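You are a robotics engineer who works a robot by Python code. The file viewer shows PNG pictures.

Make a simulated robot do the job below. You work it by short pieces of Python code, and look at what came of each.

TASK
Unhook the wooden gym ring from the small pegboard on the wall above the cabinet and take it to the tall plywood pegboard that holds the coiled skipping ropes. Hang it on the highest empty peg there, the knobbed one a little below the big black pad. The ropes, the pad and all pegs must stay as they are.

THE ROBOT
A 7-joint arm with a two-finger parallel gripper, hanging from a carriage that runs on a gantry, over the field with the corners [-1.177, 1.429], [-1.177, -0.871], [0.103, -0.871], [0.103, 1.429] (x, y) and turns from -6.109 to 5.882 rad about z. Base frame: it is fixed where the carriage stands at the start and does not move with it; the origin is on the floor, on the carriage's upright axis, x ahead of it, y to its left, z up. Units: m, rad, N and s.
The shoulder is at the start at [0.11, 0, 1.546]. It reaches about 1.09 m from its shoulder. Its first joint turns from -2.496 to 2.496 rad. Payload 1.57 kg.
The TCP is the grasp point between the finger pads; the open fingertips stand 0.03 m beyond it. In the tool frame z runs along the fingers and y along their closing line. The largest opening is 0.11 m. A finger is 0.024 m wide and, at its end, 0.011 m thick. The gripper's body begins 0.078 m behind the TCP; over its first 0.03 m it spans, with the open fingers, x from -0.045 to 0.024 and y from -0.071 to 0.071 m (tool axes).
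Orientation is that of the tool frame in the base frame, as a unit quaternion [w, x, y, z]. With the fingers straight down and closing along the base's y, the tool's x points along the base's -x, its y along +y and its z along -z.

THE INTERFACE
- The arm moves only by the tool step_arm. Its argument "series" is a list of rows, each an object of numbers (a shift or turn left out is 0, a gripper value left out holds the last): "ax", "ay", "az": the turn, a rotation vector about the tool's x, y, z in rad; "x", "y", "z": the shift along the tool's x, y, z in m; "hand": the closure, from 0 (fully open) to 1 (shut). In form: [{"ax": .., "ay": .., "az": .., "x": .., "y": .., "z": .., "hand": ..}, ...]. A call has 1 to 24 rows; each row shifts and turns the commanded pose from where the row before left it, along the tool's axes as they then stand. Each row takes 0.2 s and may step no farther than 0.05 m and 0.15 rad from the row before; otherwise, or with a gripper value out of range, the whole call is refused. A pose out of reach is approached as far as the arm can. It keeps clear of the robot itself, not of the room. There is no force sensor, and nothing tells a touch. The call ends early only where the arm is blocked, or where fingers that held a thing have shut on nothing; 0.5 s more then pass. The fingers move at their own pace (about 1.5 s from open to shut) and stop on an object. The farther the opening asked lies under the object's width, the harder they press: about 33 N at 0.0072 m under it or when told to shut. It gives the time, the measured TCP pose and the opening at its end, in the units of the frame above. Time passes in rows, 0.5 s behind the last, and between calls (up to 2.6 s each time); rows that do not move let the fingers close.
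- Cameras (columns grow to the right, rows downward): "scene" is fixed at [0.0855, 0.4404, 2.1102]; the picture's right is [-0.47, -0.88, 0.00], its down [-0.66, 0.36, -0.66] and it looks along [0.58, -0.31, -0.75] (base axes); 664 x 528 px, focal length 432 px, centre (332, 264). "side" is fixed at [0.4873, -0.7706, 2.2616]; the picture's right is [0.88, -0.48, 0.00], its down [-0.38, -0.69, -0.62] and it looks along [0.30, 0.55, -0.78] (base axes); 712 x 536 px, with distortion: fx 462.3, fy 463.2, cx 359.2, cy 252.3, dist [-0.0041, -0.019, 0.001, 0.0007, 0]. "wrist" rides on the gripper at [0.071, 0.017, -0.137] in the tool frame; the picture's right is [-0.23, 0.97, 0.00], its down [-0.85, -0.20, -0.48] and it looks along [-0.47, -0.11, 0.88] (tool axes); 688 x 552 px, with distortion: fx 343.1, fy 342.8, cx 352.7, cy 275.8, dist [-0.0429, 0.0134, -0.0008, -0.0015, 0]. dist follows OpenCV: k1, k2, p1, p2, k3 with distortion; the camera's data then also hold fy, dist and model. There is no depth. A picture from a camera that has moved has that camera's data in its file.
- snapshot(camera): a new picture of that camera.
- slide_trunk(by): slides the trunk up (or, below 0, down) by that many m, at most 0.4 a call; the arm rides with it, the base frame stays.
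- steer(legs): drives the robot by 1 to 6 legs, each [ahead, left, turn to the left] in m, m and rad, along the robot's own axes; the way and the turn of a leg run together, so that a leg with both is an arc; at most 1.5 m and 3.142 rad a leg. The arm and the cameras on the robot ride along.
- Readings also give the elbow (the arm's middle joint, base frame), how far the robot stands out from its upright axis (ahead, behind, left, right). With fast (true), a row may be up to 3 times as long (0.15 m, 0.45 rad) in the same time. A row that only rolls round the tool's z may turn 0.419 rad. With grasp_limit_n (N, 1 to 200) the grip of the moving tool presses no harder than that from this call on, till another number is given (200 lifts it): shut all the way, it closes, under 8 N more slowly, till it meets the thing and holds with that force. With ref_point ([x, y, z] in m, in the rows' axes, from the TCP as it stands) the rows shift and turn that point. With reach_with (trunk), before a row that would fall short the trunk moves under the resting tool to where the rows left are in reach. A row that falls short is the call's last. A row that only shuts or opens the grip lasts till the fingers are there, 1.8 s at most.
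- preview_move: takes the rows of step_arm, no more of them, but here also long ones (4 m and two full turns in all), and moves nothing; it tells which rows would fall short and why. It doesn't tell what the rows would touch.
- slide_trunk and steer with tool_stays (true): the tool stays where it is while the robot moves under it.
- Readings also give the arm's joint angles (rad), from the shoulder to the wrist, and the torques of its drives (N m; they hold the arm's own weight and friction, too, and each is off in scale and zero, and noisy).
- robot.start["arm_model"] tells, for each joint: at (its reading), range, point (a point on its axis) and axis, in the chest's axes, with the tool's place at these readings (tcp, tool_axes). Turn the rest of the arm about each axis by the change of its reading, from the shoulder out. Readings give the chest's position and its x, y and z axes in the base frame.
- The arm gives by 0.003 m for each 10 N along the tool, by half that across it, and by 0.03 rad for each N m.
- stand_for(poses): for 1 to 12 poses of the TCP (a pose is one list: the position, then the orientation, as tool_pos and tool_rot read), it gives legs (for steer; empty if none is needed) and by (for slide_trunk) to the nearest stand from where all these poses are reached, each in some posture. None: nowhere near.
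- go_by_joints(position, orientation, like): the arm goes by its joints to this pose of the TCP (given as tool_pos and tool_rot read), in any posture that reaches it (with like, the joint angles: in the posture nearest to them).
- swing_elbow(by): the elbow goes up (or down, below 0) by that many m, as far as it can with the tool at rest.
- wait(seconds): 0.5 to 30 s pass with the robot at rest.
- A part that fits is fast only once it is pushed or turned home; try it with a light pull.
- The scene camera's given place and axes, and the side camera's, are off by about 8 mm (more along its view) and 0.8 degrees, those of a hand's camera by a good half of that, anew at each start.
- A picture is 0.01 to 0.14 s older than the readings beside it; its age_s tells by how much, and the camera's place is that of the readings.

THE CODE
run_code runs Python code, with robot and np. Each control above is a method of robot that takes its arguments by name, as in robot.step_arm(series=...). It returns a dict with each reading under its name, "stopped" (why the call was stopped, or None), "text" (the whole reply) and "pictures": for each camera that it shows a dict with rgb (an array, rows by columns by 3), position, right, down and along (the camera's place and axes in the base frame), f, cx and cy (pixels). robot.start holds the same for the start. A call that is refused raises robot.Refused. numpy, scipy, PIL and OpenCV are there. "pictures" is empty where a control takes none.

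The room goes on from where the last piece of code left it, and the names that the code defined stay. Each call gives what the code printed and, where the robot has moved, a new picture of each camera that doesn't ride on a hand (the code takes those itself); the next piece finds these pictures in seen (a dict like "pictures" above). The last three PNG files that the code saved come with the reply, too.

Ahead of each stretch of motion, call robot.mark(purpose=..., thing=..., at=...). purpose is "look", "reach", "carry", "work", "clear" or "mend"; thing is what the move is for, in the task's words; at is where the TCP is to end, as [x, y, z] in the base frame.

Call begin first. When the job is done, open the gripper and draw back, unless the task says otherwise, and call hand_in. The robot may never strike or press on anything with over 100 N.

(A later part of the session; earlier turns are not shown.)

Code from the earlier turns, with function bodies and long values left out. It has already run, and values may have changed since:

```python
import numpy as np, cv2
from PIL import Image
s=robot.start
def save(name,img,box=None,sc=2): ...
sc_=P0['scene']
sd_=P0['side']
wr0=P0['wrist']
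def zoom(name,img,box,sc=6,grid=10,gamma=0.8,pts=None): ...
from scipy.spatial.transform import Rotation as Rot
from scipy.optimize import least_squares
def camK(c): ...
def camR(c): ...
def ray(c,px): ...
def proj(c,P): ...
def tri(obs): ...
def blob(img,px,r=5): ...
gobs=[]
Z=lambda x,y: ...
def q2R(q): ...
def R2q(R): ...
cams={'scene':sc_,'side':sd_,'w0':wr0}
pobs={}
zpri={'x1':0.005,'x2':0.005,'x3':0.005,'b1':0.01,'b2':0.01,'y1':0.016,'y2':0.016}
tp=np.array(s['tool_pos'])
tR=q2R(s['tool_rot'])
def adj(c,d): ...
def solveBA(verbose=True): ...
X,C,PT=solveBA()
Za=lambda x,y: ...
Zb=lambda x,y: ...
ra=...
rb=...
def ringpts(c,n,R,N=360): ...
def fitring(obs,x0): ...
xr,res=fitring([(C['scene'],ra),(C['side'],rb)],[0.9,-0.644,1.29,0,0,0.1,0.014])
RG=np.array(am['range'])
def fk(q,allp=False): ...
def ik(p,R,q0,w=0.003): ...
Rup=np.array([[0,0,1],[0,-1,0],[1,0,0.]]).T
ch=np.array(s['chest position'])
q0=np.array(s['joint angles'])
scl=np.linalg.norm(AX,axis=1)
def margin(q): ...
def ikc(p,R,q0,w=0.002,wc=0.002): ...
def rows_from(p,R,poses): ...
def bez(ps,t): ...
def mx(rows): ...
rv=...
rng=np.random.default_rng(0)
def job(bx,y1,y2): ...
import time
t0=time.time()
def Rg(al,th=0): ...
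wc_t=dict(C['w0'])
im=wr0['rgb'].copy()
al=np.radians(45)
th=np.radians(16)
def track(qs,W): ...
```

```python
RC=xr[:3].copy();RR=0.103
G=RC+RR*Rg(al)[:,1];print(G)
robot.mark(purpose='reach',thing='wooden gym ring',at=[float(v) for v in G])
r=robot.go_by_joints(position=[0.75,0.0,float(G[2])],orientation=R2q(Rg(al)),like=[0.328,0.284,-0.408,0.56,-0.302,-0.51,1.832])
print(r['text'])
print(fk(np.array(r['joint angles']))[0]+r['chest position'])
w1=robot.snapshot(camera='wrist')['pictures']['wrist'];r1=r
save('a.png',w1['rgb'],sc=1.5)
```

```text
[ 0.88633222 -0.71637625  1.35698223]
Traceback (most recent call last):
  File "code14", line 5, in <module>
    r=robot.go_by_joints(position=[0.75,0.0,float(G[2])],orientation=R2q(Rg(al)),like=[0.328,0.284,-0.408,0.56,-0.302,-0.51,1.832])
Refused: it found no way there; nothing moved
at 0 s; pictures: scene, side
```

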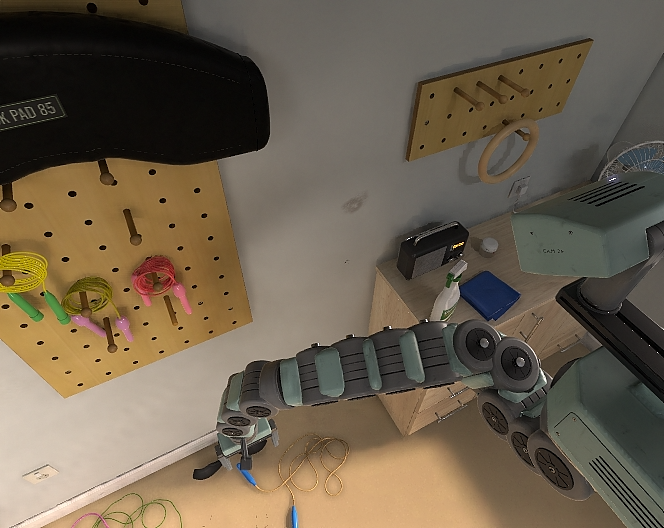

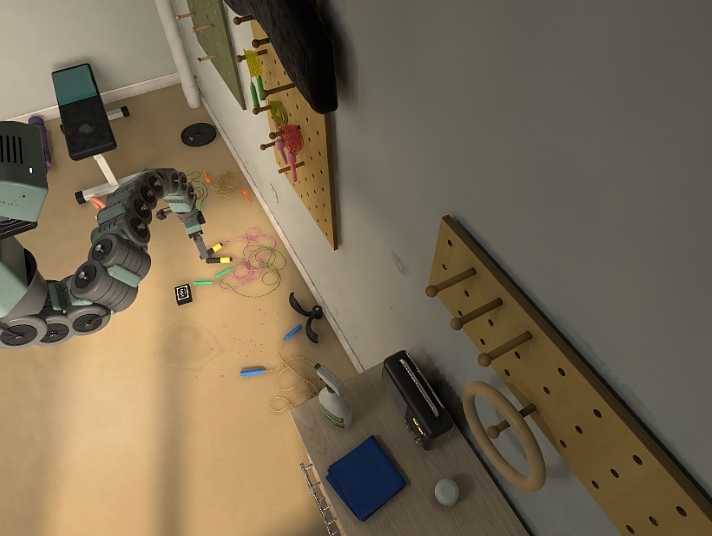

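```python
def jpath(qa,qb,n=24): return [(fk(qa+(qb-qa)*t)[0]+ch,fk(qa+(qb-qa)*t)[1]) for t in np.linspace(0,1,n+1)[1:]]
def dev(ps):
    P=np.array([p[0] for p in ps]);d=P[-1]-tp;L=np.linalg.norm(d);d/=L;t=np.clip((P-tp)@d,0,L)
    return np.linalg.norm(P-tp-np.outer(t,d),axis=1).max(),P[:,0].max(),P[:,2].min()
for y1 in(-0.15,0.0,0.13,0.3):
  for x1 in (0.75,0.82):
    qs,e=ikc(np.array([x1,y1,1.357])-ch,Rg(al),np.array([0.15+(0.1-y1)*2.6,0.2,-0.45,0.53,-0.4,-0.37,1.78]),w=1e-4)
    ps=jpath(q0,qs);rows=rows_from(tp,tR,ps)
    print(x1,y1,qs.round(2),np.round(dev(ps),3),mx(rows),robot.preview_move(series=rows)['text'])
    if y1==0 and x1==0.75: print(np.array([np.r_[p[0],p[1][:,2],p[1][:,0]] for p in ps])[1::2].round(2))
```

```text
0.75 -0.15 [ 0.75  0.28 -0.37  0.53  0.14 -0.53  1.9 ] [0.303 0.862 1.01 ] (np.float64(0.0539), np.float64(0.118)) every row is in reach
0.82 -0.15 [ 0.72  0.32 -0.34  0.45  0.14 -0.45  1.95] [0.292 0.902 1.01 ] (np.float64(0.0539), np.float64(0.116)) every row is in reach
0.75 0.0 [ 0.34  0.29 -0.4   0.56 -0.29 -0.51  1.85] [0.317 0.823 1.011] (np.float64(0.0537), np.float64(0.128)) every row is in reach
[[ 0.51  0.5   1.02  0.01  0.17 -0.99 -1.    0.03 -0.  ]
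 [ 0.54  0.54  1.06  0.04  0.33 -0.94 -1.    0.09 -0.01]
 [ 0.58  0.57  1.11  0.1   0.48 -0.87 -0.98  0.18 -0.01]
 [ 0.62  0.58  1.16  0.18  0.6  -0.78 -0.96  0.29  0.01]
 [ 0.67  0.57  1.21  0.29  0.68 -0.67 -0.91  0.42  0.04]
 [ 0.72  0.53  1.26  0.42  0.72 -0.55 -0.83  0.55  0.1 ]
 [ 0.77  0.47  1.3   0.55  0.71 -0.43 -0.73  0.67  0.17]
 [ 0.8   0.39  1.33  0.69  0.65 -0.31 -0.59  0.76  0.27]
 [ 0.82  0.3   1.36  0.81  0.54 -0.21 -0.44  0.81  0.38]
 [ 0.82  0.2   1.37  0.91  0.39 -0.12 -0.28  0.82  0.49]
 [ 0.8   0.1   1.37  0.98  0.2  -0.05 -0.13  0.79  0.6 ]
 [ 0.75  0.    1.36  1.   -0.    0.   -0.    0.71  0.71]]
0.82 0.0 [ 0.37  0.31 -0.36  0.48 -0.23 -0.44  1.99] [0.295 0.871 1.01 ] (np.float64(0.0521), np.float64(0.121)) every row is in reach
0.75 0.13 [-0.01  0.3  -0.38  0.54 -0.6  -0.45  1.97] [0.328 0.792 1.011] (np.float64(0.0528), np.float64(0.13)) every row is in reach
0.82 0.13 [ 0.08  0.32 -0.35  0.46 -0.53 -0.4   2.14] [0.296 0.848 1.01 ] (np.float64(0.0497), np.float64(0.124)) every row is in reach
0.75 0.3 [-0.36  0.34 -0.32  0.44 -0.97 -0.38  2.4 ] [0.297 0.767 1.01 ] (np.float64(0.0454), np.float64(0.127)) every row is in reach
0.82 0.3 [-0.3   0.37 -0.25  0.37 -0.87 -0.36  2.58] [0.261 0.83  1.01 ] (np.float64(0.0407), np.float64(0.121)) every row is in reach
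at 0 s; pictures: scene, side
```

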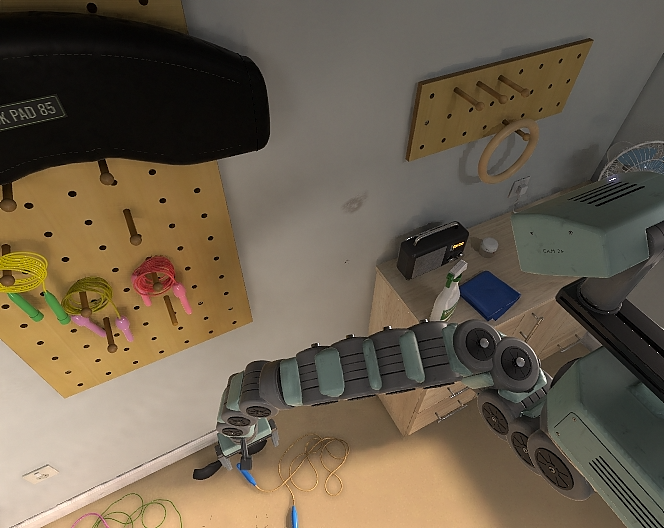

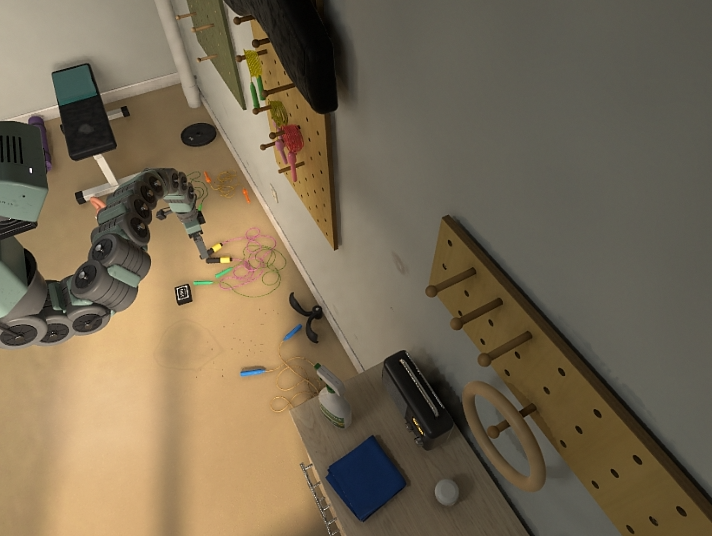

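```python
def optpath(qa,qb,N=20):
    ts=np.linspace(0,1,N+1)
    def qs_(x): return [bez([qa,x[:7],x[7:14],x[14:],qb],t) for t in ts]
    def f(x):
        Q=qs_(x);F=[fk(q) for q in Q];P=np.array([a[0] for a in F])+ch
        dr=Rot.from_matrix(np.array([b[1]@a[1].T for a,b in zip(F[:-1],F[1:])])).as_rotvec()
        tipx=np.array([p[0]+0.03*a[1][0,2]+0.07*abs(a[1][0,1]) for p,a in zip(P,F)])
        lim=np.interp(P[:,1],[0.1,0.35],[0.82,0.74])
        mg=np.array([np.clip(0.25-margin(q),0,None) for q in Q[3:]])
        return np.r_[np.diff(P,axis=0).ravel(),0.2*dr.ravel(),0.12*(np.diff(Q,axis=0)*scl).ravel(),2*np.clip(tipx-lim,0,None),0.2*mg.ravel()]
    x0=np.concatenate([qa+(qb-qa)*t for t in(.25,.5,.75)])
    so=least_squares(f,x0,max_nfev=30)
    return lambda t: bez([qa,so.x[:7],so.x[7:14],so.x[14:],qb],t)
cand={}
for y1 in(0.0,0.1):
    p1=np.array([0.75,y1,G[2]])
    qs,e=ikc(p1-ch,Rg(al),np.array([0.15+(0.1-y1)*2.6,0.2,-0.45,0.53,-0.4,-0.37,1.78]),w=1e-4)
    fq=optpath(q0,qs)
    v=np.r_[0.4,0.8,np.ones(19),0.8,0.55,0.25];ts=np.cumsum(v)/v.sum()
    ps=[(fk(fq(t))[0]+ch,fk(fq(t))[1],0.3*t) for t in ts]
    rows=rows_from(tp,tR,ps);cand[y1]=(ps,rows)
    print(y1,np.round(dev(ps),3),mx(rows),robot.preview_move(series=rows)['text'])
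    print(np.array([np.r_[p[0],p[1][:,2],fq(t)] for p,t in zip(ps,ts)])[1::2].round(2))
    ext=ps[1::2]+[((0.886,y1,1.357),Rg(al)),((0.886,y1,1.385),Rg(al)),((0.76,y1,1.42),Rg(al,th/2)),((0.76,0.3,1.46),Rg(al,th)),((0.875,0.3,1.46),Rg(al,th)),((0.875,0.3,1.44),Rg(al,th)),((0.72,0.3,1.46),Rg(al,th))]
    print(robot.preview_move(series=rows_from(tp,tR,ext))['text'])
```

```text
0.0 [0.122 0.75  1.004] (np.float64(0.0335), np.float64(0.14)) every row is in reach
[[ 0.53  0.43  1.01 -0.08  0.07 -0.99  0.07  0.61 -0.59 -0.12  0.39 -0.4
   1.03]
 [ 0.59  0.42  1.03 -0.18  0.25 -0.95  0.22  0.54 -0.54 -0.03  0.35 -0.47
   1.  ]
 [ 0.64  0.39  1.05 -0.19  0.45 -0.87  0.35  0.46 -0.51  0.06  0.32 -0.53
   0.98]
 [ 0.67  0.36  1.08 -0.11  0.64 -0.76  0.45  0.38 -0.49  0.15  0.31 -0.57
   0.98]
 [ 0.7   0.32  1.11  0.05  0.77 -0.64  0.51  0.31 -0.49  0.24  0.3  -0.6
   1.  ]
 [ 0.71  0.28  1.15  0.26  0.82 -0.52  0.54  0.25 -0.49  0.33  0.28 -0.61
   1.05]
 [ 0.73  0.23  1.19  0.49  0.77 -0.4   0.55  0.22 -0.49  0.4   0.24 -0.61
   1.14]
 [ 0.73  0.18  1.22  0.69  0.66 -0.3   0.53  0.21 -0.49  0.46  0.18 -0.59
   1.25]
 [ 0.74  0.12  1.26  0.85  0.49 -0.2   0.48  0.21 -0.48  0.5   0.08 -0.57
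   1.4 ]
 [ 0.75  0.07  1.3   0.95  0.3  -0.11  0.42  0.24 -0.46  0.54 -0.05 -0.54
   1.58]
 [ 0.75  0.02  1.34  0.99  0.1  -0.03  0.36  0.27 -0.42  0.55 -0.21 -0.52
   1.77]
 [ 0.75  0.    1.36  1.   -0.    0.    0.34  0.29 -0.4   0.56 -0.29 -0.51
   1.85]]
every row is in reach
0.1 [0.117 0.75  1.004] (np.float64(0.0328), np.float64(0.139)) every row is in reach
[[ 0.53  0.44  1.01 -0.07  0.06 -1.    0.05  0.61 -0.58 -0.12  0.35 -0.4
   1.07]
 [ 0.58  0.44  1.03 -0.14  0.21 -0.97  0.16  0.52 -0.53 -0.02  0.25 -0.48
   1.09]
 [ 0.63  0.43  1.05 -0.12  0.39 -0.91  0.25  0.44 -0.51  0.09  0.17 -0.53
   1.09]
 [ 0.66  0.41  1.07 -0.03  0.55 -0.83  0.29  0.36 -0.5   0.19  0.1  -0.58
   1.1 ]
 [ 0.68  0.38  1.11  0.13  0.67 -0.73  0.31  0.3  -0.5   0.28  0.04 -0.6
   1.11]
 [ 0.69  0.34  1.14  0.33  0.71 -0.62  0.31  0.25 -0.5   0.37 -0.02 -0.61
   1.15]
 [ 0.7   0.3   1.18  0.53  0.68 -0.5   0.28  0.23 -0.5   0.43 -0.08 -0.6
   1.22]
 [ 0.71  0.25  1.22  0.71  0.58 -0.39  0.24  0.22 -0.5   0.49 -0.15 -0.58
   1.32]
 [ 0.72  0.21  1.26  0.86  0.44 -0.26  0.19  0.23 -0.49  0.52 -0.24 -0.55
   1.46]
 [ 0.73  0.17  1.3   0.95  0.27 -0.14  0.13  0.26 -0.46  0.54 -0.35 -0.51
   1.64]
 [ 0.75  0.12  1.34  1.    0.09 -0.04  0.08  0.28 -0.41  0.55 -0.47 -0.48
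   1.83]
 [ 0.75  0.1   1.36  1.   -0.    0.    0.06  0.3  -0.39  0.54 -0.53 -0.47
   1.92]]
every row is in reach
at 0 s; pictures: scene, side
```

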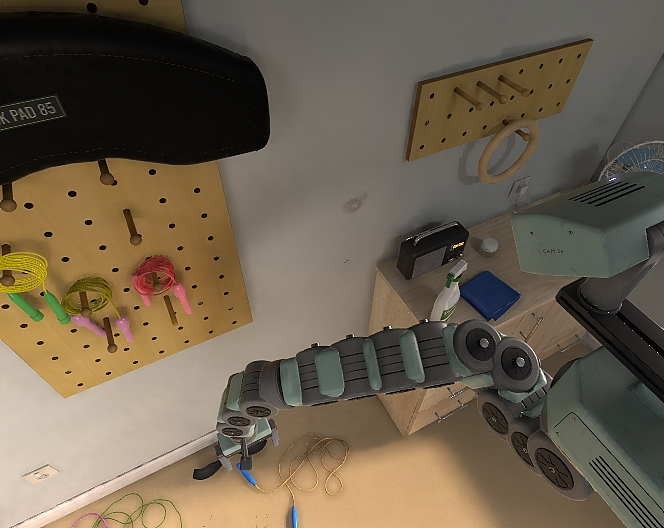

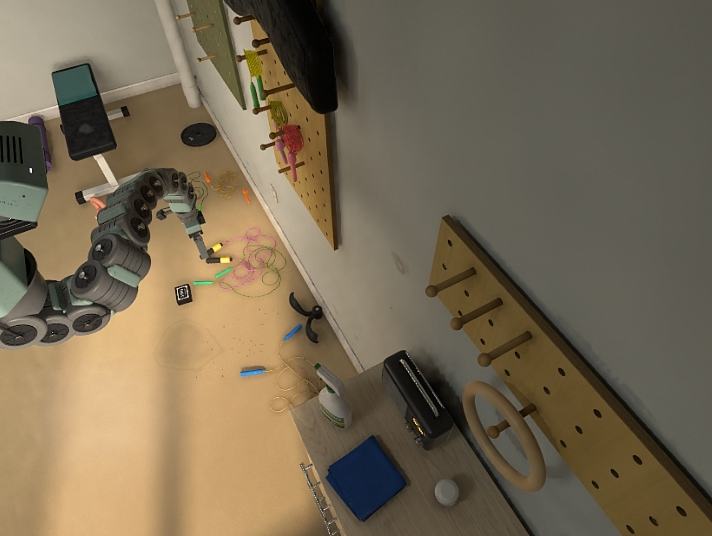

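```python
robot.mark(purpose='reach',thing='wooden gym ring',at=[float(v) for v in G])
r=robot.step_arm(series=cand[0.1][1]);print(r['text'])
print(fk(np.array(r['joint angles']))[0]+r['chest position'], Rot.from_matrix(q2R(r['tool_rot'])@Rg(al).T).as_rotvec())
w1=robot.snapshot(camera='wrist')['pictures']['wrist'];r1=r
save('a.png',w1['rgb'],sc=1.5)
```

```text
clock: 6.0
tool_pos: [0.7498, 0.1023, 1.3568]
tool_rot: [0.271, 0.652, 0.273, 0.653]
gripper_width: 0.0765
joint angles: [-0.222, 0.15, -0.501, 0.592, -0.623, -0.316, 1.709]
joint torques: [0.22, 14.23, -1.78, 1.51, 1.06, 0.76, 0.04]
elbow: [0.3304, 0.1927, 1.2292]
joints allow a turn about the tool's z of: [1.396, -6.283]
trunk travel left (down, up): [-0.399, 0.196]
robot x, y, heading: [0.0034, 0.0001, 0.002]
stands out: [0.78, 0.14, 0.272, 0.1]
chest position: [-0.0002, 0.0004, 1.4598]
chest axes: [[1.0, 0.0, 0.0], [0.0, 1.0, 0.0], [0.0, 0.0, 1.0]]
[0.62762841 0.18372232 1.26026791] [-0.00451051 -0.00022423  0.00315514]
at 6 s; pictures: scene, side, a.png
```

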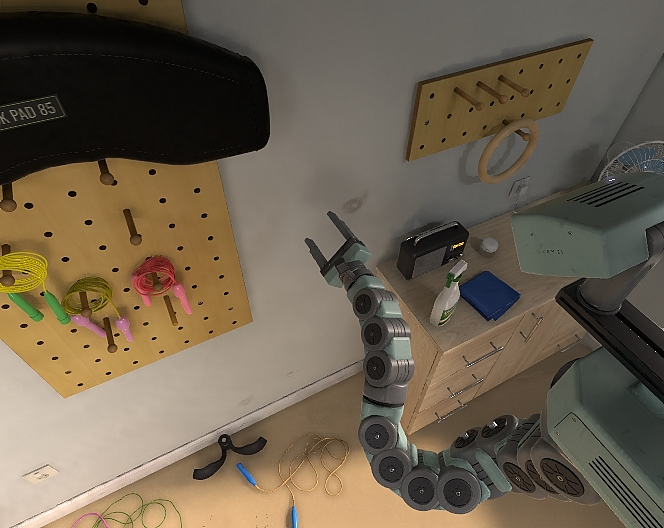

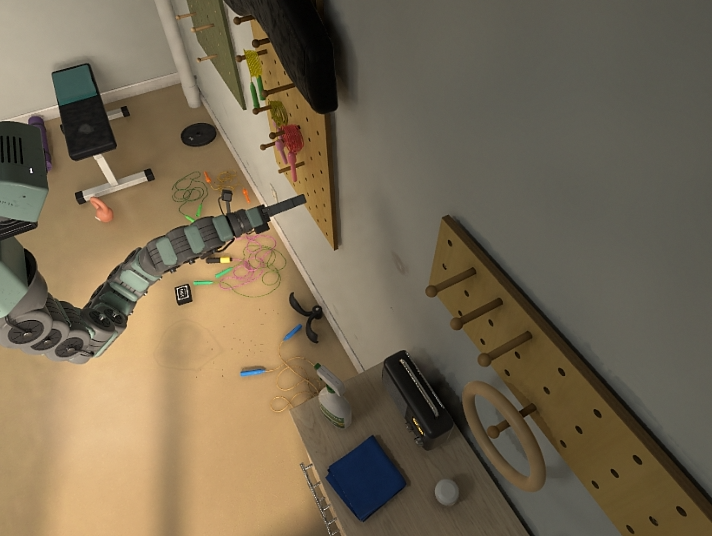

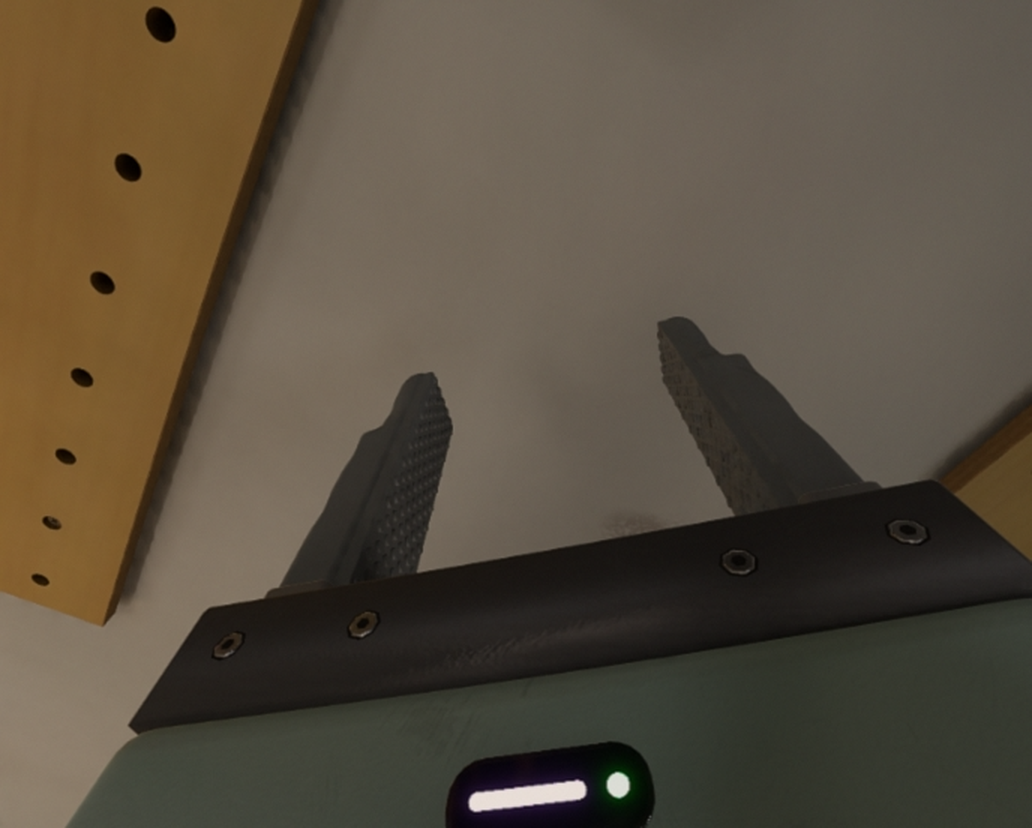

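```python
cams['w1']=w1
for j,p in enumerate([(40,580),(52,522),(65,457),(82,378),(102,283),(128,167),(160,24)]):
    p=np.array(p)/1.5-1/6; q=blob(w1['rgb'],p,[9,9,10,11,12,14,15][j])
    print(j,p,q,proj(adj(w1,X[12:18]),X[21:24]+[0,0,0.08*j]))
    gobs.append(('w1',1,0,j,q if q is not None and np.linalg.norm(q-p)<1 else p))
seen1=dict(seen)
X,C,PT=solveBA(False);print(X[:26].round(4),PT['kring'],PT['ktarget'])
r=robot.steer(legs=[[-0.002,float(G[1]-r1['tool_pos'][1]),0]]);print(r['text'])
w2=robot.snapshot(camera='wrist')['pictures']['wrist'];r2=r
save('a.png',w2['rgb'],sc=1.5)
```

```text
0 [ 26.5 386.5] [ 26.41884756 386.03384082] [[ 33.48072137 375.30254513]]
1 [ 34.5        347.83333333] [ 33.8171822  348.30503888] [[ 41.10312119 337.55504607]]
2 [ 43.16666667 304.5       ] [ 43.22112633 303.85000446] [[ 50.12279525 293.38826822]]
3 [ 54.5        251.83333333] [ 54.19570027 251.24564936] [[ 61.03414452 241.09912029]]
4 [ 67.83333333 188.5       ] [ 67.86162526 188.15360485] [[ 74.51672045 178.44329882]]
5 [ 85.16666667 111.16666667] [ 84.9020495  111.21686806] [[ 91.45009856 102.4024396 ]]
6 [106.5         15.83333333] [106.60721594  16.04829758] [[112.79178464   8.53375126]]
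[-4.4000e-03 -1.1000e-03  2.3700e-02 -5.7000e-03  8.3000e-03 -1.3000e-02
 -4.0000e-04  2.6000e-03  1.6600e-02  8.0000e-04 -1.6000e-03  3.8000e-03
 -7.3000e-03 -1.9000e-03  4.4000e-03 -4.8000e-03 -4.0000e-04  2.2000e-03
  9.4280e-01 -3.2120e-01  1.5179e+00  9.4530e-01  3.3590e-01  8.8030e-01
 -4.2000e-03  7.9600e-02] [ 0.84244075 -0.63981082  1.35837907] [0.84546942 0.4949866  1.43892043]
clock: 10.4
tool_pos: [0.7477, -0.7212, 1.3577]
tool_rot: [0.273, 0.652, 0.273, 0.653]
gripper_width: 0.0765
joint angles: [-0.222, 0.15, -0.501, 0.592, -0.623, -0.316, 1.707]
joint torques: [0.61, 13.78, -2.09, 1.78, 1.03, 0.83, 0.08]
elbow: [0.3289, -0.6242, 1.2295]
trunk travel left (down, up): [-0.398, 0.197]
robot x, y, heading: [-0.0044, -0.8224, -0.001]
stands out: [0.78, 0.14, 0.272, 0.1]
chest position: [-0.0038, -0.8187, 1.4597]
chest axes: [[1.0, -0.0041, 0.0], [0.0041, 1.0, 0.0001], [0.0, -0.0001, 1.0]]
at 10 s; pictures: scene, side, a.png
```

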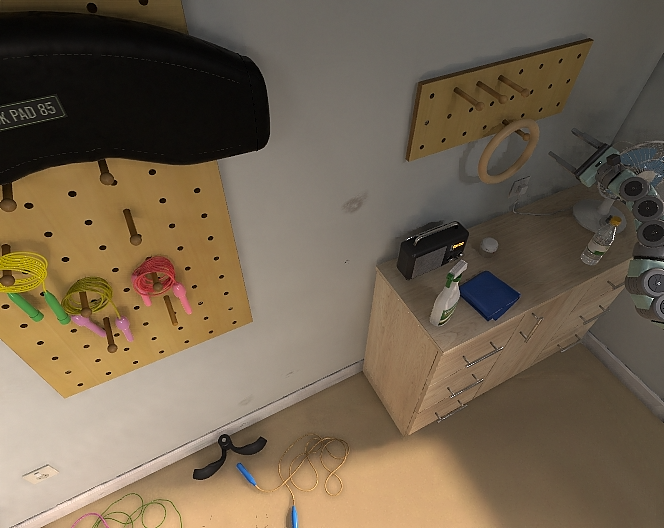

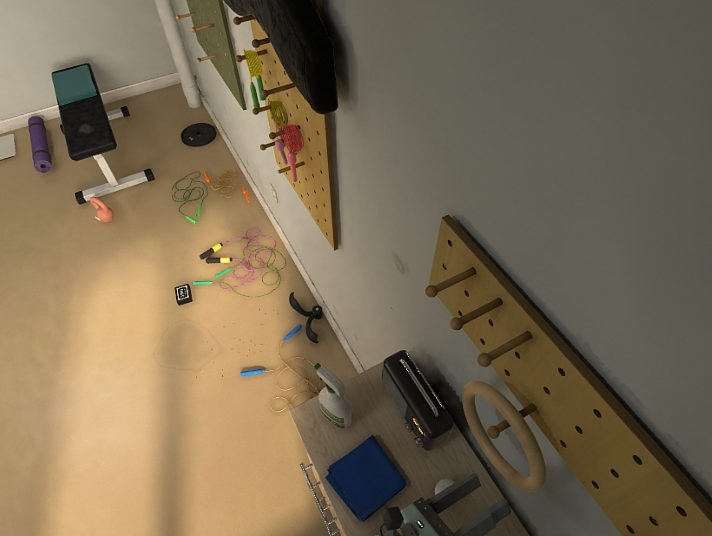

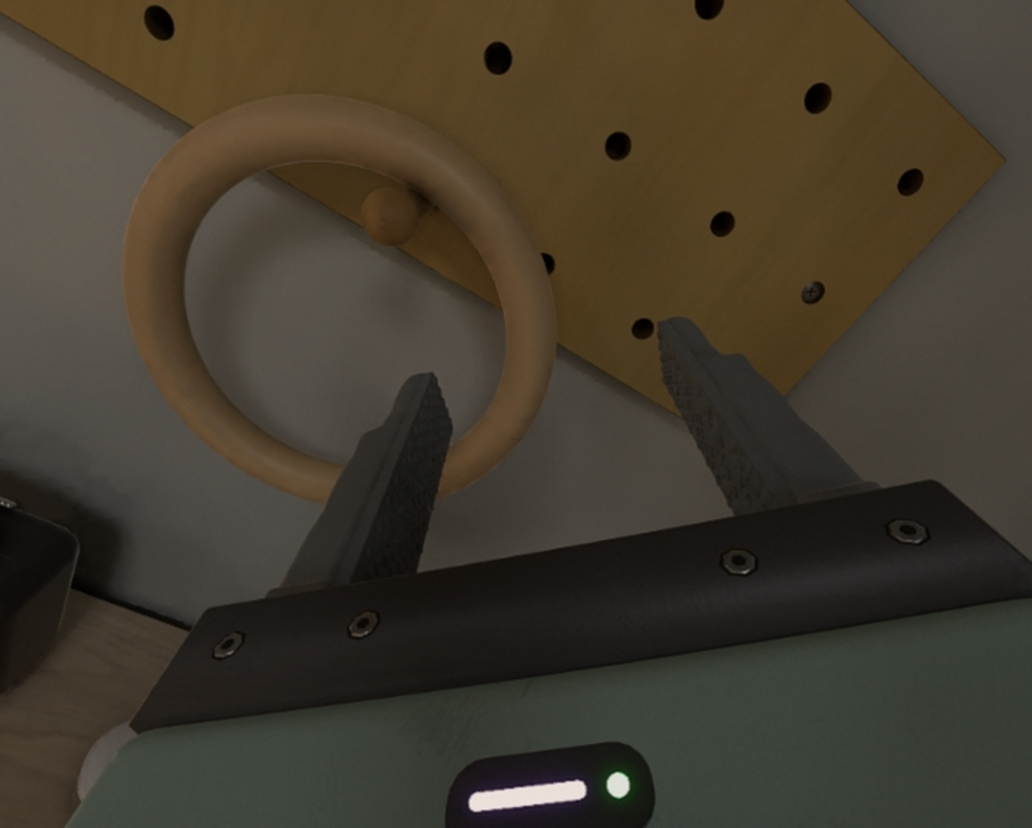

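```python
seen2=dict(seen)
def tips(r):
    p=np.array(r['tool_pos']);R=q2R(r['tool_rot']);h=r['gripper_width']/2
    return np.array([p+R@[x,sg*(h+t),0.03] for sg in(1,-1) for x in(.012,-.012) for t in(0,.011)])
def multi(name,items):
    ims=[]
    for k,it in enumerate(items):
        zoom('/tmp/z.png',*it[0],**it[1]);ims.append(Image.open('/tmp/z.png').copy())
    W=sum(i.width for i in ims);H=max(i.height for i in ims);o=Image.new('RGB',(W,H));x=0
    for i in ims:o.paste(i,(x,0));x+=i.width
    o.save(name)
multi('a.png',[((seen1['scene']['rgb'],(295,200,365,270),10),dict(pts=proj(C['scene'],tips(r1)))),((seen1['side']['rgb'],(255,175,315,235),10),dict(pts=proj(C['side'],tips(r1))))])
multi('b.png',[((seen2['scene']['rgb'],(540,115,610,185),10),dict(pts=proj(C['scene'],tips(r2)))),((seen2['side']['rgb'],(450,466,520,536),10),dict(pts=proj(C['side'],tips(r2))))])
zoom('c.png',w1['rgb'],(230,190,520,390),5,pts=proj(C['w1'],tips(r1)),gamma=0.6)
```

```text
at 10 s; pictures: z.png, b.png, c.png
```

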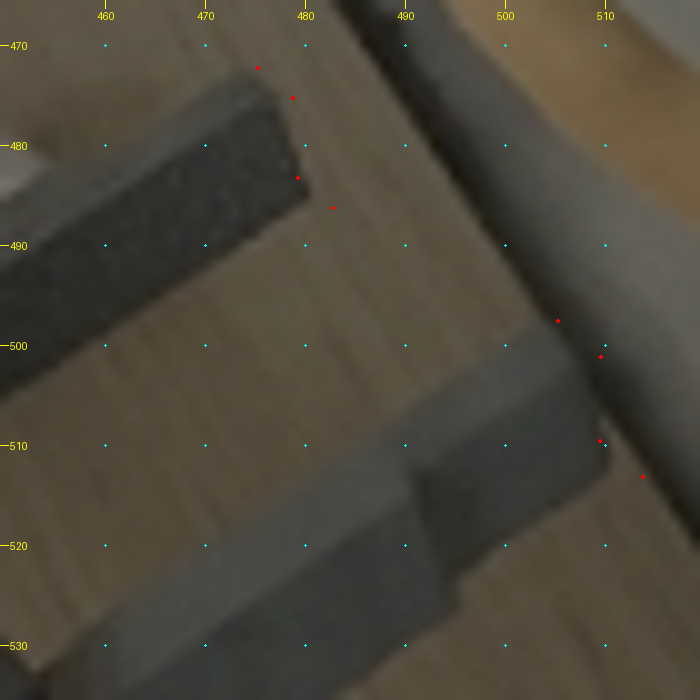

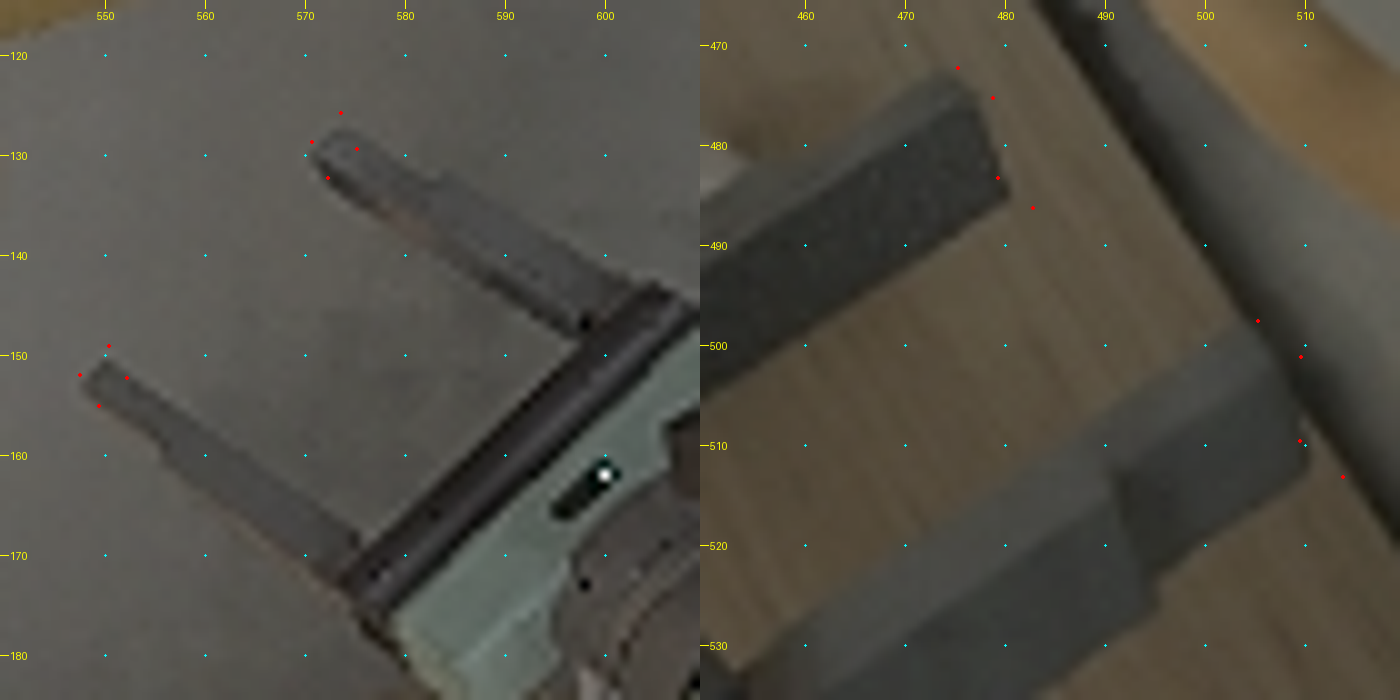

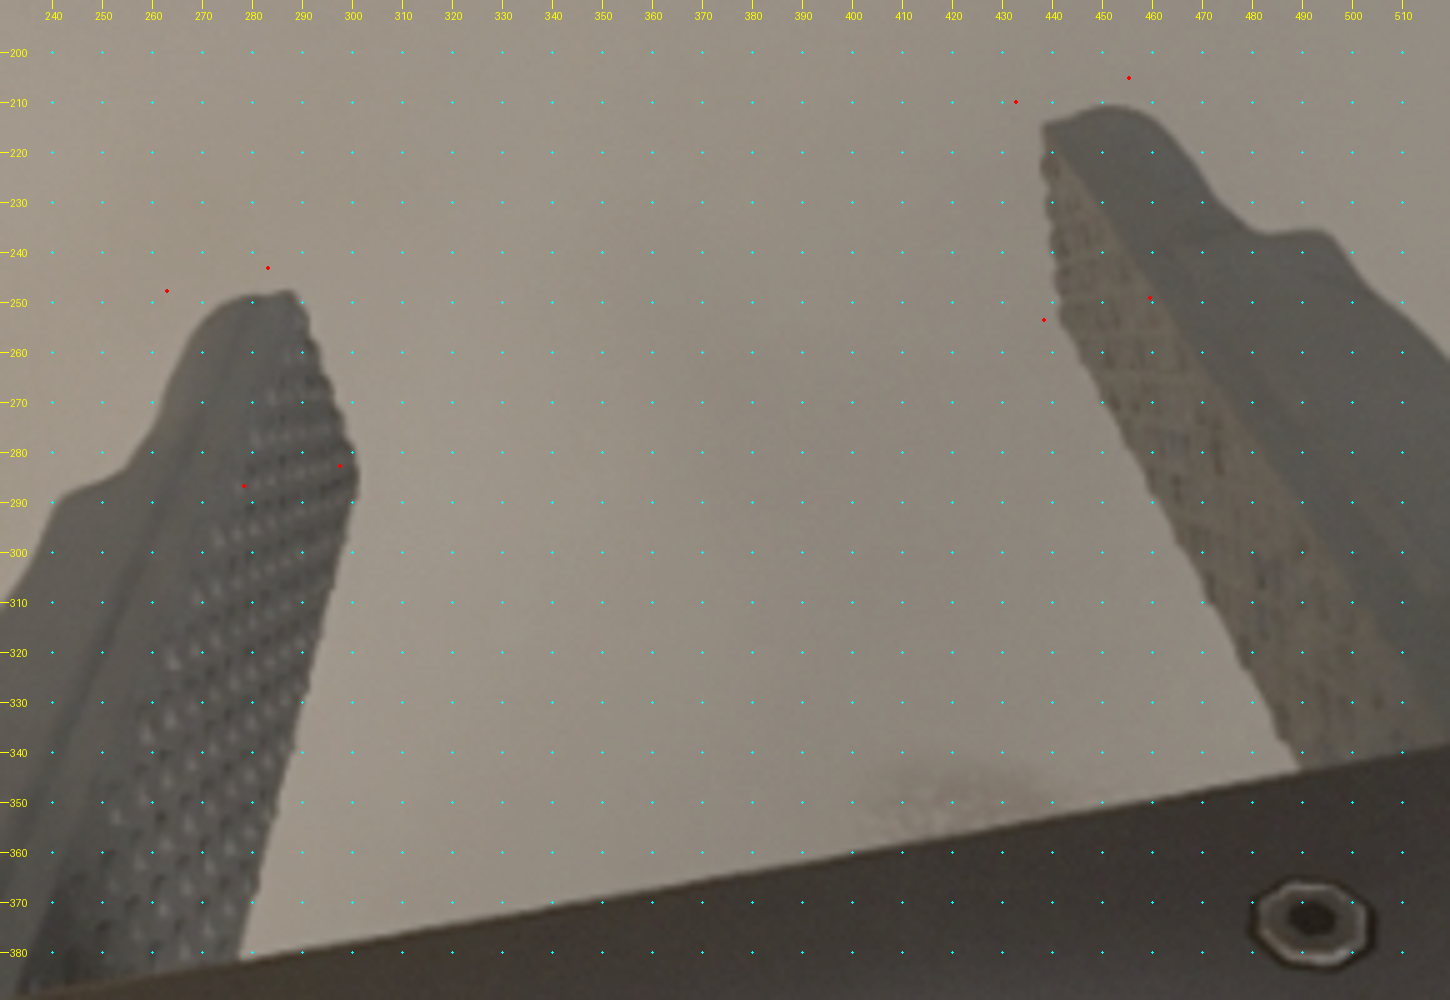

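View /workdir/runs/start0/a.png

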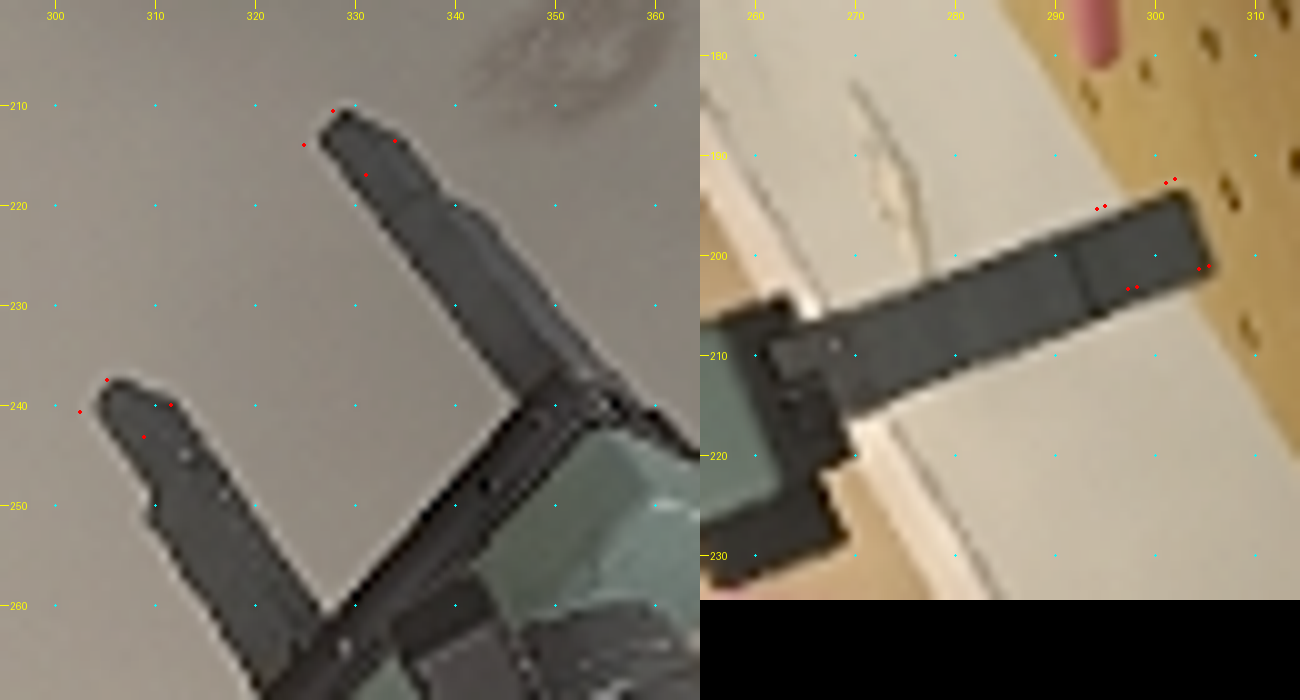

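```python
shots={'w0':s,'w1':r1,'w2':r2};cams['w2']=w2
tobs=[('scene','w0',[0,0.0595,0.03],(229.5,469.5),1.0),('scene','w0',[0,-0.0595,0.03],(276.3,445.5),1.0),('side','w0',[0,-0.061,0.03],(204.5,257),1.2)]
def tw(r,v): return np.array(r['tool_pos'])+q2R(r['tool_rot'])@np.array(v)
for c,sh,off in(('scene','w1',(1.1,-.7)),('side','w1',(.7,.6)),('scene','w2',(.1,.9)),('side','w2',(-1.8,-.2))):
    for sg in(1,-1):
        v=[0,sg*0.0437,0.03];tobs.append((c,sh,v,proj(C[c],tw(shots[sh],v))[0]+off,0.6))
tobs+=[('w1','w1',[0,-0.03835,0.03],(295,266),1.0),('w1','w1',[0,0.03835,0.03],(439.7,233.7),1.0)]
def addholes(nm,b,pxs,r=14):
    c=adj(cams[nm],X[12:18]);g=X[18+3*b:21+3*b]
    for p in pxs:
        p=np.array(p)/1.5-1/6;q=blob(cams[nm]['rgb'],p,r)
        if q is None or np.linalg.norm(q-p)>1.2:q=p
        o,d=ray(c,q);P=o+d*(g[0]-o[0])/d[0];ij=(P-g)[1:]/0.08
        print(ij.round(2),(q-p).round(2));gobs.append((nm,b,int(round(ij[0])),int(round(ij[1])),q))
addholes('w2',0,[(159,23),(498,58),(618,146),(722,224),(643,328),(818,98),(910,182),(812,293)])
pobs['kring'].append(('w2',(390/1.5-1/6,216/1.5-1/6)))
def solveBA2(verbose=True):
    names=list(pobs);sn=list(shots);ns=len(sn);o=26+6*ns
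    x0=np.r_[X[:26],np.zeros(6*ns),np.concatenate([PT[n] if n in PT else tri([(cams[c],p) for c,p in pobs[n]])[0] for n in names])]
    def getc(x):
        Cc={'scene':adj(sc_,x[:6]),'side':adj(sd_,x[6:12])};T={}
        for k,n in enumerate(sn):
            d=x[26+6*k:32+6*k];p=np.array(shots[n]['tool_pos']);dR=Rot.from_rotvec(d[3:]).as_matrix()
            T[n]=(p+d[:3],dR@q2R(shots[n]['tool_rot']))
            c=adj(cams[n],x[12:18]);c['position']=p+d[:3]+dR@(c['position']-p)
            for a in('right','down','along'):c[a]=dR@c[a]
            Cc[n]=c
        return Cc,T
    def f(x):
        Cc,T=getc(x);r=[x[0:6]/[.006,.006,.012,.01,.01,.01],x[6:12]/[.006,.006,.012,.01,.01,.01],x[12:18]/[.004,.004,.006,.006,.006,.006],x[26:o]/np.tile([.001]*3+[.002]*3,ns)]
        g=x[18:26];ey=np.array([-np.sin(g[6]),np.cos(g[6]),0])
        for n in Cc:
            Ps=[];ps=[];sg=[]
            for c,b,i,j,p in gobs:
                if c==n: Ps.append(g[3*b:3*b+3]+g[7]*(i*ey+j*np.array([0,0,1])));ps.append(p);sg.append(0.25 if n[0]!='w' else 0.4)
            for k,nm in enumerate(names):
                for c,p in pobs[nm]:
                    if c==n: Ps.append(x[o+3*k:o+3+3*k]);ps.append(p);sg.append(0.5)
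            for c,sh,v,p,sig in tobs:
                if c==n: Ps.append(T[sh][0]+T[sh][1]@v);ps.append(p);sg.append(sig)
            if Ps: r.append(((proj(Cc[n],Ps)-np.array(ps))/np.array(sg)[:,None]).ravel())
        r.append([(x[o+3*names.index(n)+2]-z)/0.004 for n,z in zpri.items()])
        return np.concatenate(r)
    so=least_squares(f,x0,loss='soft_l1',f_scale=2,x_scale=0.01)
    x=so.x;sd=np.sqrt(np.diag(np.linalg.inv(so.jac.T@so.jac)))
    pts={n:x[o+3*k:o+3+3*k] for k,n in enumerate(names)}
    if verbose:
        print('rms',np.sqrt(np.mean(so.fun**2)),'max',np.abs(so.fun).max());print(x[:18].reshape(3,6).round(4));print(x[18:26].round(4),sd[18:26].round(4));print(x[26:o].reshape(-1,6).round(4))
        for k,n in enumerate(names):
            if n in('kring','ktarget','kred'):print(n,pts[n].round(4),sd[o+3*k:o+3+3*k].round(4))
    return (x,)+getc(x)+(pts,)
np.set_printoptions(suppress=True,linewidth=150)
X,C,T,PT=solveBA2()
xr,res=fitring([(C['scene'],ra),(C['side'],rb)],xr);print(xr.round(4))
from scipy.ndimage import map_coordinates,gaussian_filter
def silh(c,x,N=72):
    n=np.array([1,x[3],x[4]]);n/=np.linalg.norm(n);P=ringpts(x[:3],n,x[5],N);out=[]
    for p in P:
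        t=np.cross(n,p-x[:3]);t/=np.linalg.norm(t);v=c['position']-p;vp=v-t*(v@t);L=np.linalg.norm(vp);a=vp/L;b=np.cross(t,a);k=x[6]/L
        for sg in(1,-1):
            m=a*k+sg*b*np.sqrt(1-k*k);q=p+x[6]*m
            u=proj(c,[q,q+0.001*t,q+0.001*m]);tt=u[1]-u[0];nn=np.array([-tt[1],tt[0]]);nn/=np.linalg.norm(nn)
            if nn@(u[2]-u[0])<0:nn=-nn
            if (q-c['position'])@c['along']>0.02: out.append((u[0],nn))
    return out
def edges(img,sil,w=3,thr=4):
    g=gaussian_filter(img.astype(float),(0.6,0.6,0));out=[];ss=np.arange(-w,w+.01,0.25)
    for u,n in sil:
        if not(w+1<u[0]<img.shape[1]-w-2 and w+1<u[1]<img.shape[0]-w-2):continue
        t=np.array([-n[1],n[0]]);pr=0
        for k in(-1,0,1):
            P=u+np.outer(ss,n)+k*t;pr=pr+np.stack([map_coordinates(g[...,c],[P[:,1],P[:,0]],order=1) for c in range(3)],1)/3
        d=np.linalg.norm(gaussian_filter(np.gradient(pr,0.25,axis=0),(2,0)),axis=1);i=d.argmax()
        if d[i]>thr and 0<i<len(ss)-1: out.append(u+ss[i]*n)
    return out
for w in(5,2.5):
    E=[(C['scene'],edges(sc_['rgb'],silh(C['scene'],xr),2)),(C['side'],edges(sd_['rgb'],silh(C['side'],xr),2)),(C['w2'],edges(w2['rgb'],silh(C['w2'],xr),w))]
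    xr,res=fitring(E,xr);print(xr.round(4),np.median(np.abs(res)),[len(e[1]) for e in E])
zoom('a.png',w2['rgb'],(70,50,390,350),4,pts=E[2][1],gamma=0.6,grid=0)
```

```text
[-2.04 -1.99] [-0.1  -0.39]
[-4.02 -0.99] [-0.25 -0.1 ]
[-5.01 -0.99] [-0.27 -0.27]
[-6.   -0.99] [ 0.02 -0.31]
[-6.   -1.98] [0. 0.]
[-6.  0.] [-0.42 -0.17]
[-6.99  0.01] [-0.   -0.17]
[-7.01 -0.99] [1.03 0.15]
rms 0.4946125668358022 max 2.7646748760550395
[[-0.0053 -0.0014  0.0218 -0.0054  0.0078 -0.0135]
 [ 0.0008  0.0016  0.0149  0.0011 -0.0018  0.0029]
 [-0.0096 -0.0028  0.003  -0.0055  0.0011  0.0039]]
[ 0.9445 -0.3209  1.5189  0.9466  0.3375  0.8802 -0.0034  0.0798] [0.001  0.0009 0.0009 0.0013 0.0012 0.0011 0.0015 0.0001]
[[-0.0007  0.0002 -0.0002  0.     -0.0021  0.0001]
 [ 0.001  -0.001   0.0006 -0.0007 -0.0006  0.0004]
 [-0.0004  0.0006  0.0001  0.0006 -0.0005  0.0002]]
kring [ 0.8441 -0.6396  1.3594] [0.0014 0.001  0.001 ]
ktarget [0.8463 0.4968 1.4398] [0.0021 0.0017 0.0018]
kred [0.8471 0.497  1.2811] [0.0021 0.0017 0.0021]
[ 0.8847 -0.6395  1.2773 -0.001  -0.0079  0.1023  0.0138]
[ 0.8854 -0.6396  1.2771 -0.0029 -0.0006  0.1033  0.0138] 0.0002664235338095018 [136, 143, 121]
[ 0.8854 -0.6396  1.2771 -0.0029 -0.0009  0.1033  0.0138] 0.00017888361543671235 [135, 143, 120]
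at 10 s; pictures: a.png
```

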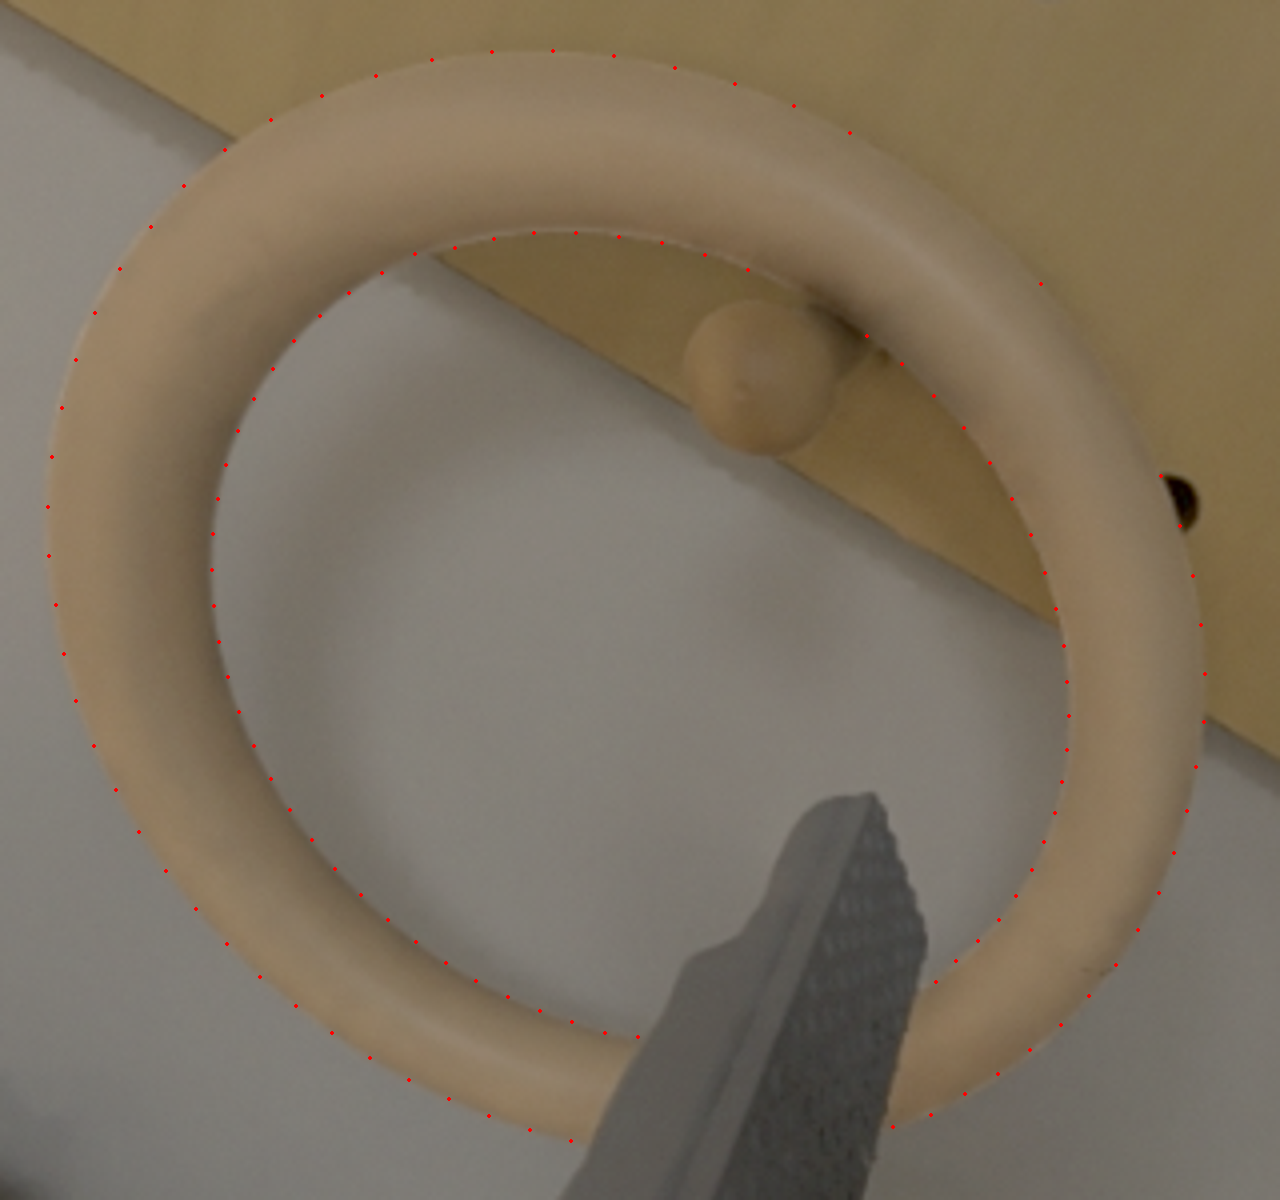

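```python
RC=xr[:3].copy();RR=xr[5]
G=RC+(RR+0.0004)*Rg(al)[:,1];print(G)
def ease(n): 
    t=np.linspace(0,1,n+1)[1:];return t*t*(3-2*t)
def slerp(Ra,Rb,t): return Rot.from_rotvec(Rot.from_matrix(Rb@Ra.T).as_rotvec()*t).as_matrix()@Ra
def cur(r): return np.array(r['tool_pos']),q2R(r['tool_rot'])
p,R=T['w2']
ps=[(bez([p,G-[0.08,0,0],G-[0.04,0,0],G],t),slerp(R,Rg(al),t),0.3+0.15*t) for t in ease(9)]
robot.mark(purpose='reach',thing='wooden gym ring',at=[float(v) for v in G])
r=robot.step_arm(series=rows_from(p,R,ps));print(r['text'])
print(np.array(r['tool_pos'])-G,Rot.from_matrix(q2R(r['tool_rot'])@Rg(al).T).as_rotvec())
w3=robot.snapshot(camera='wrist')['pictures']['wrist'];r3=r
c3=adj(w3,X[12:18])
zoom('a.png',w3['rgb'],(0,0,688,552),2,pts=[u for u,n in silh(c3,xr)],gamma=0.6,grid=0)
```

```text
[ 0.88540714 -0.71299254  1.35043155]
clock: 12.6
tool_pos: [0.8867, -0.7146, 1.3494]
tool_rot: [0.27, 0.655, 0.271, 0.652]
gripper_width: 0.0605
joint angles: [0.216, 0.223, -0.492, 0.377, -0.686, -0.22, 2.149]
joint torques: [1.11, 15.99, -5.91, 3.13, 0.32, 0.98, 0.03]
elbow: [0.4331, -0.6905, 1.2379]
joints allow a turn about the tool's z of: [0.873, -6.109]
trunk travel left (down, up): [-0.398, 0.197]
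robot x, y, heading: [-0.0044, -0.8227, -0.001]
stands out: [0.919, 0.14, 0.204, 0.1]
chest position: [-0.0033, -0.8197, 1.4622]
chest axes: [[1.0, -0.0042, 0.0], [0.0042, 1.0, 0.0], [0.0, 0.0, 1.0]]
[ 0.00129286 -0.00160746 -0.00103155] [ 0.00049262  0.00445984 -0.00031695]
at 13 s; pictures: scene, side, a.png
```

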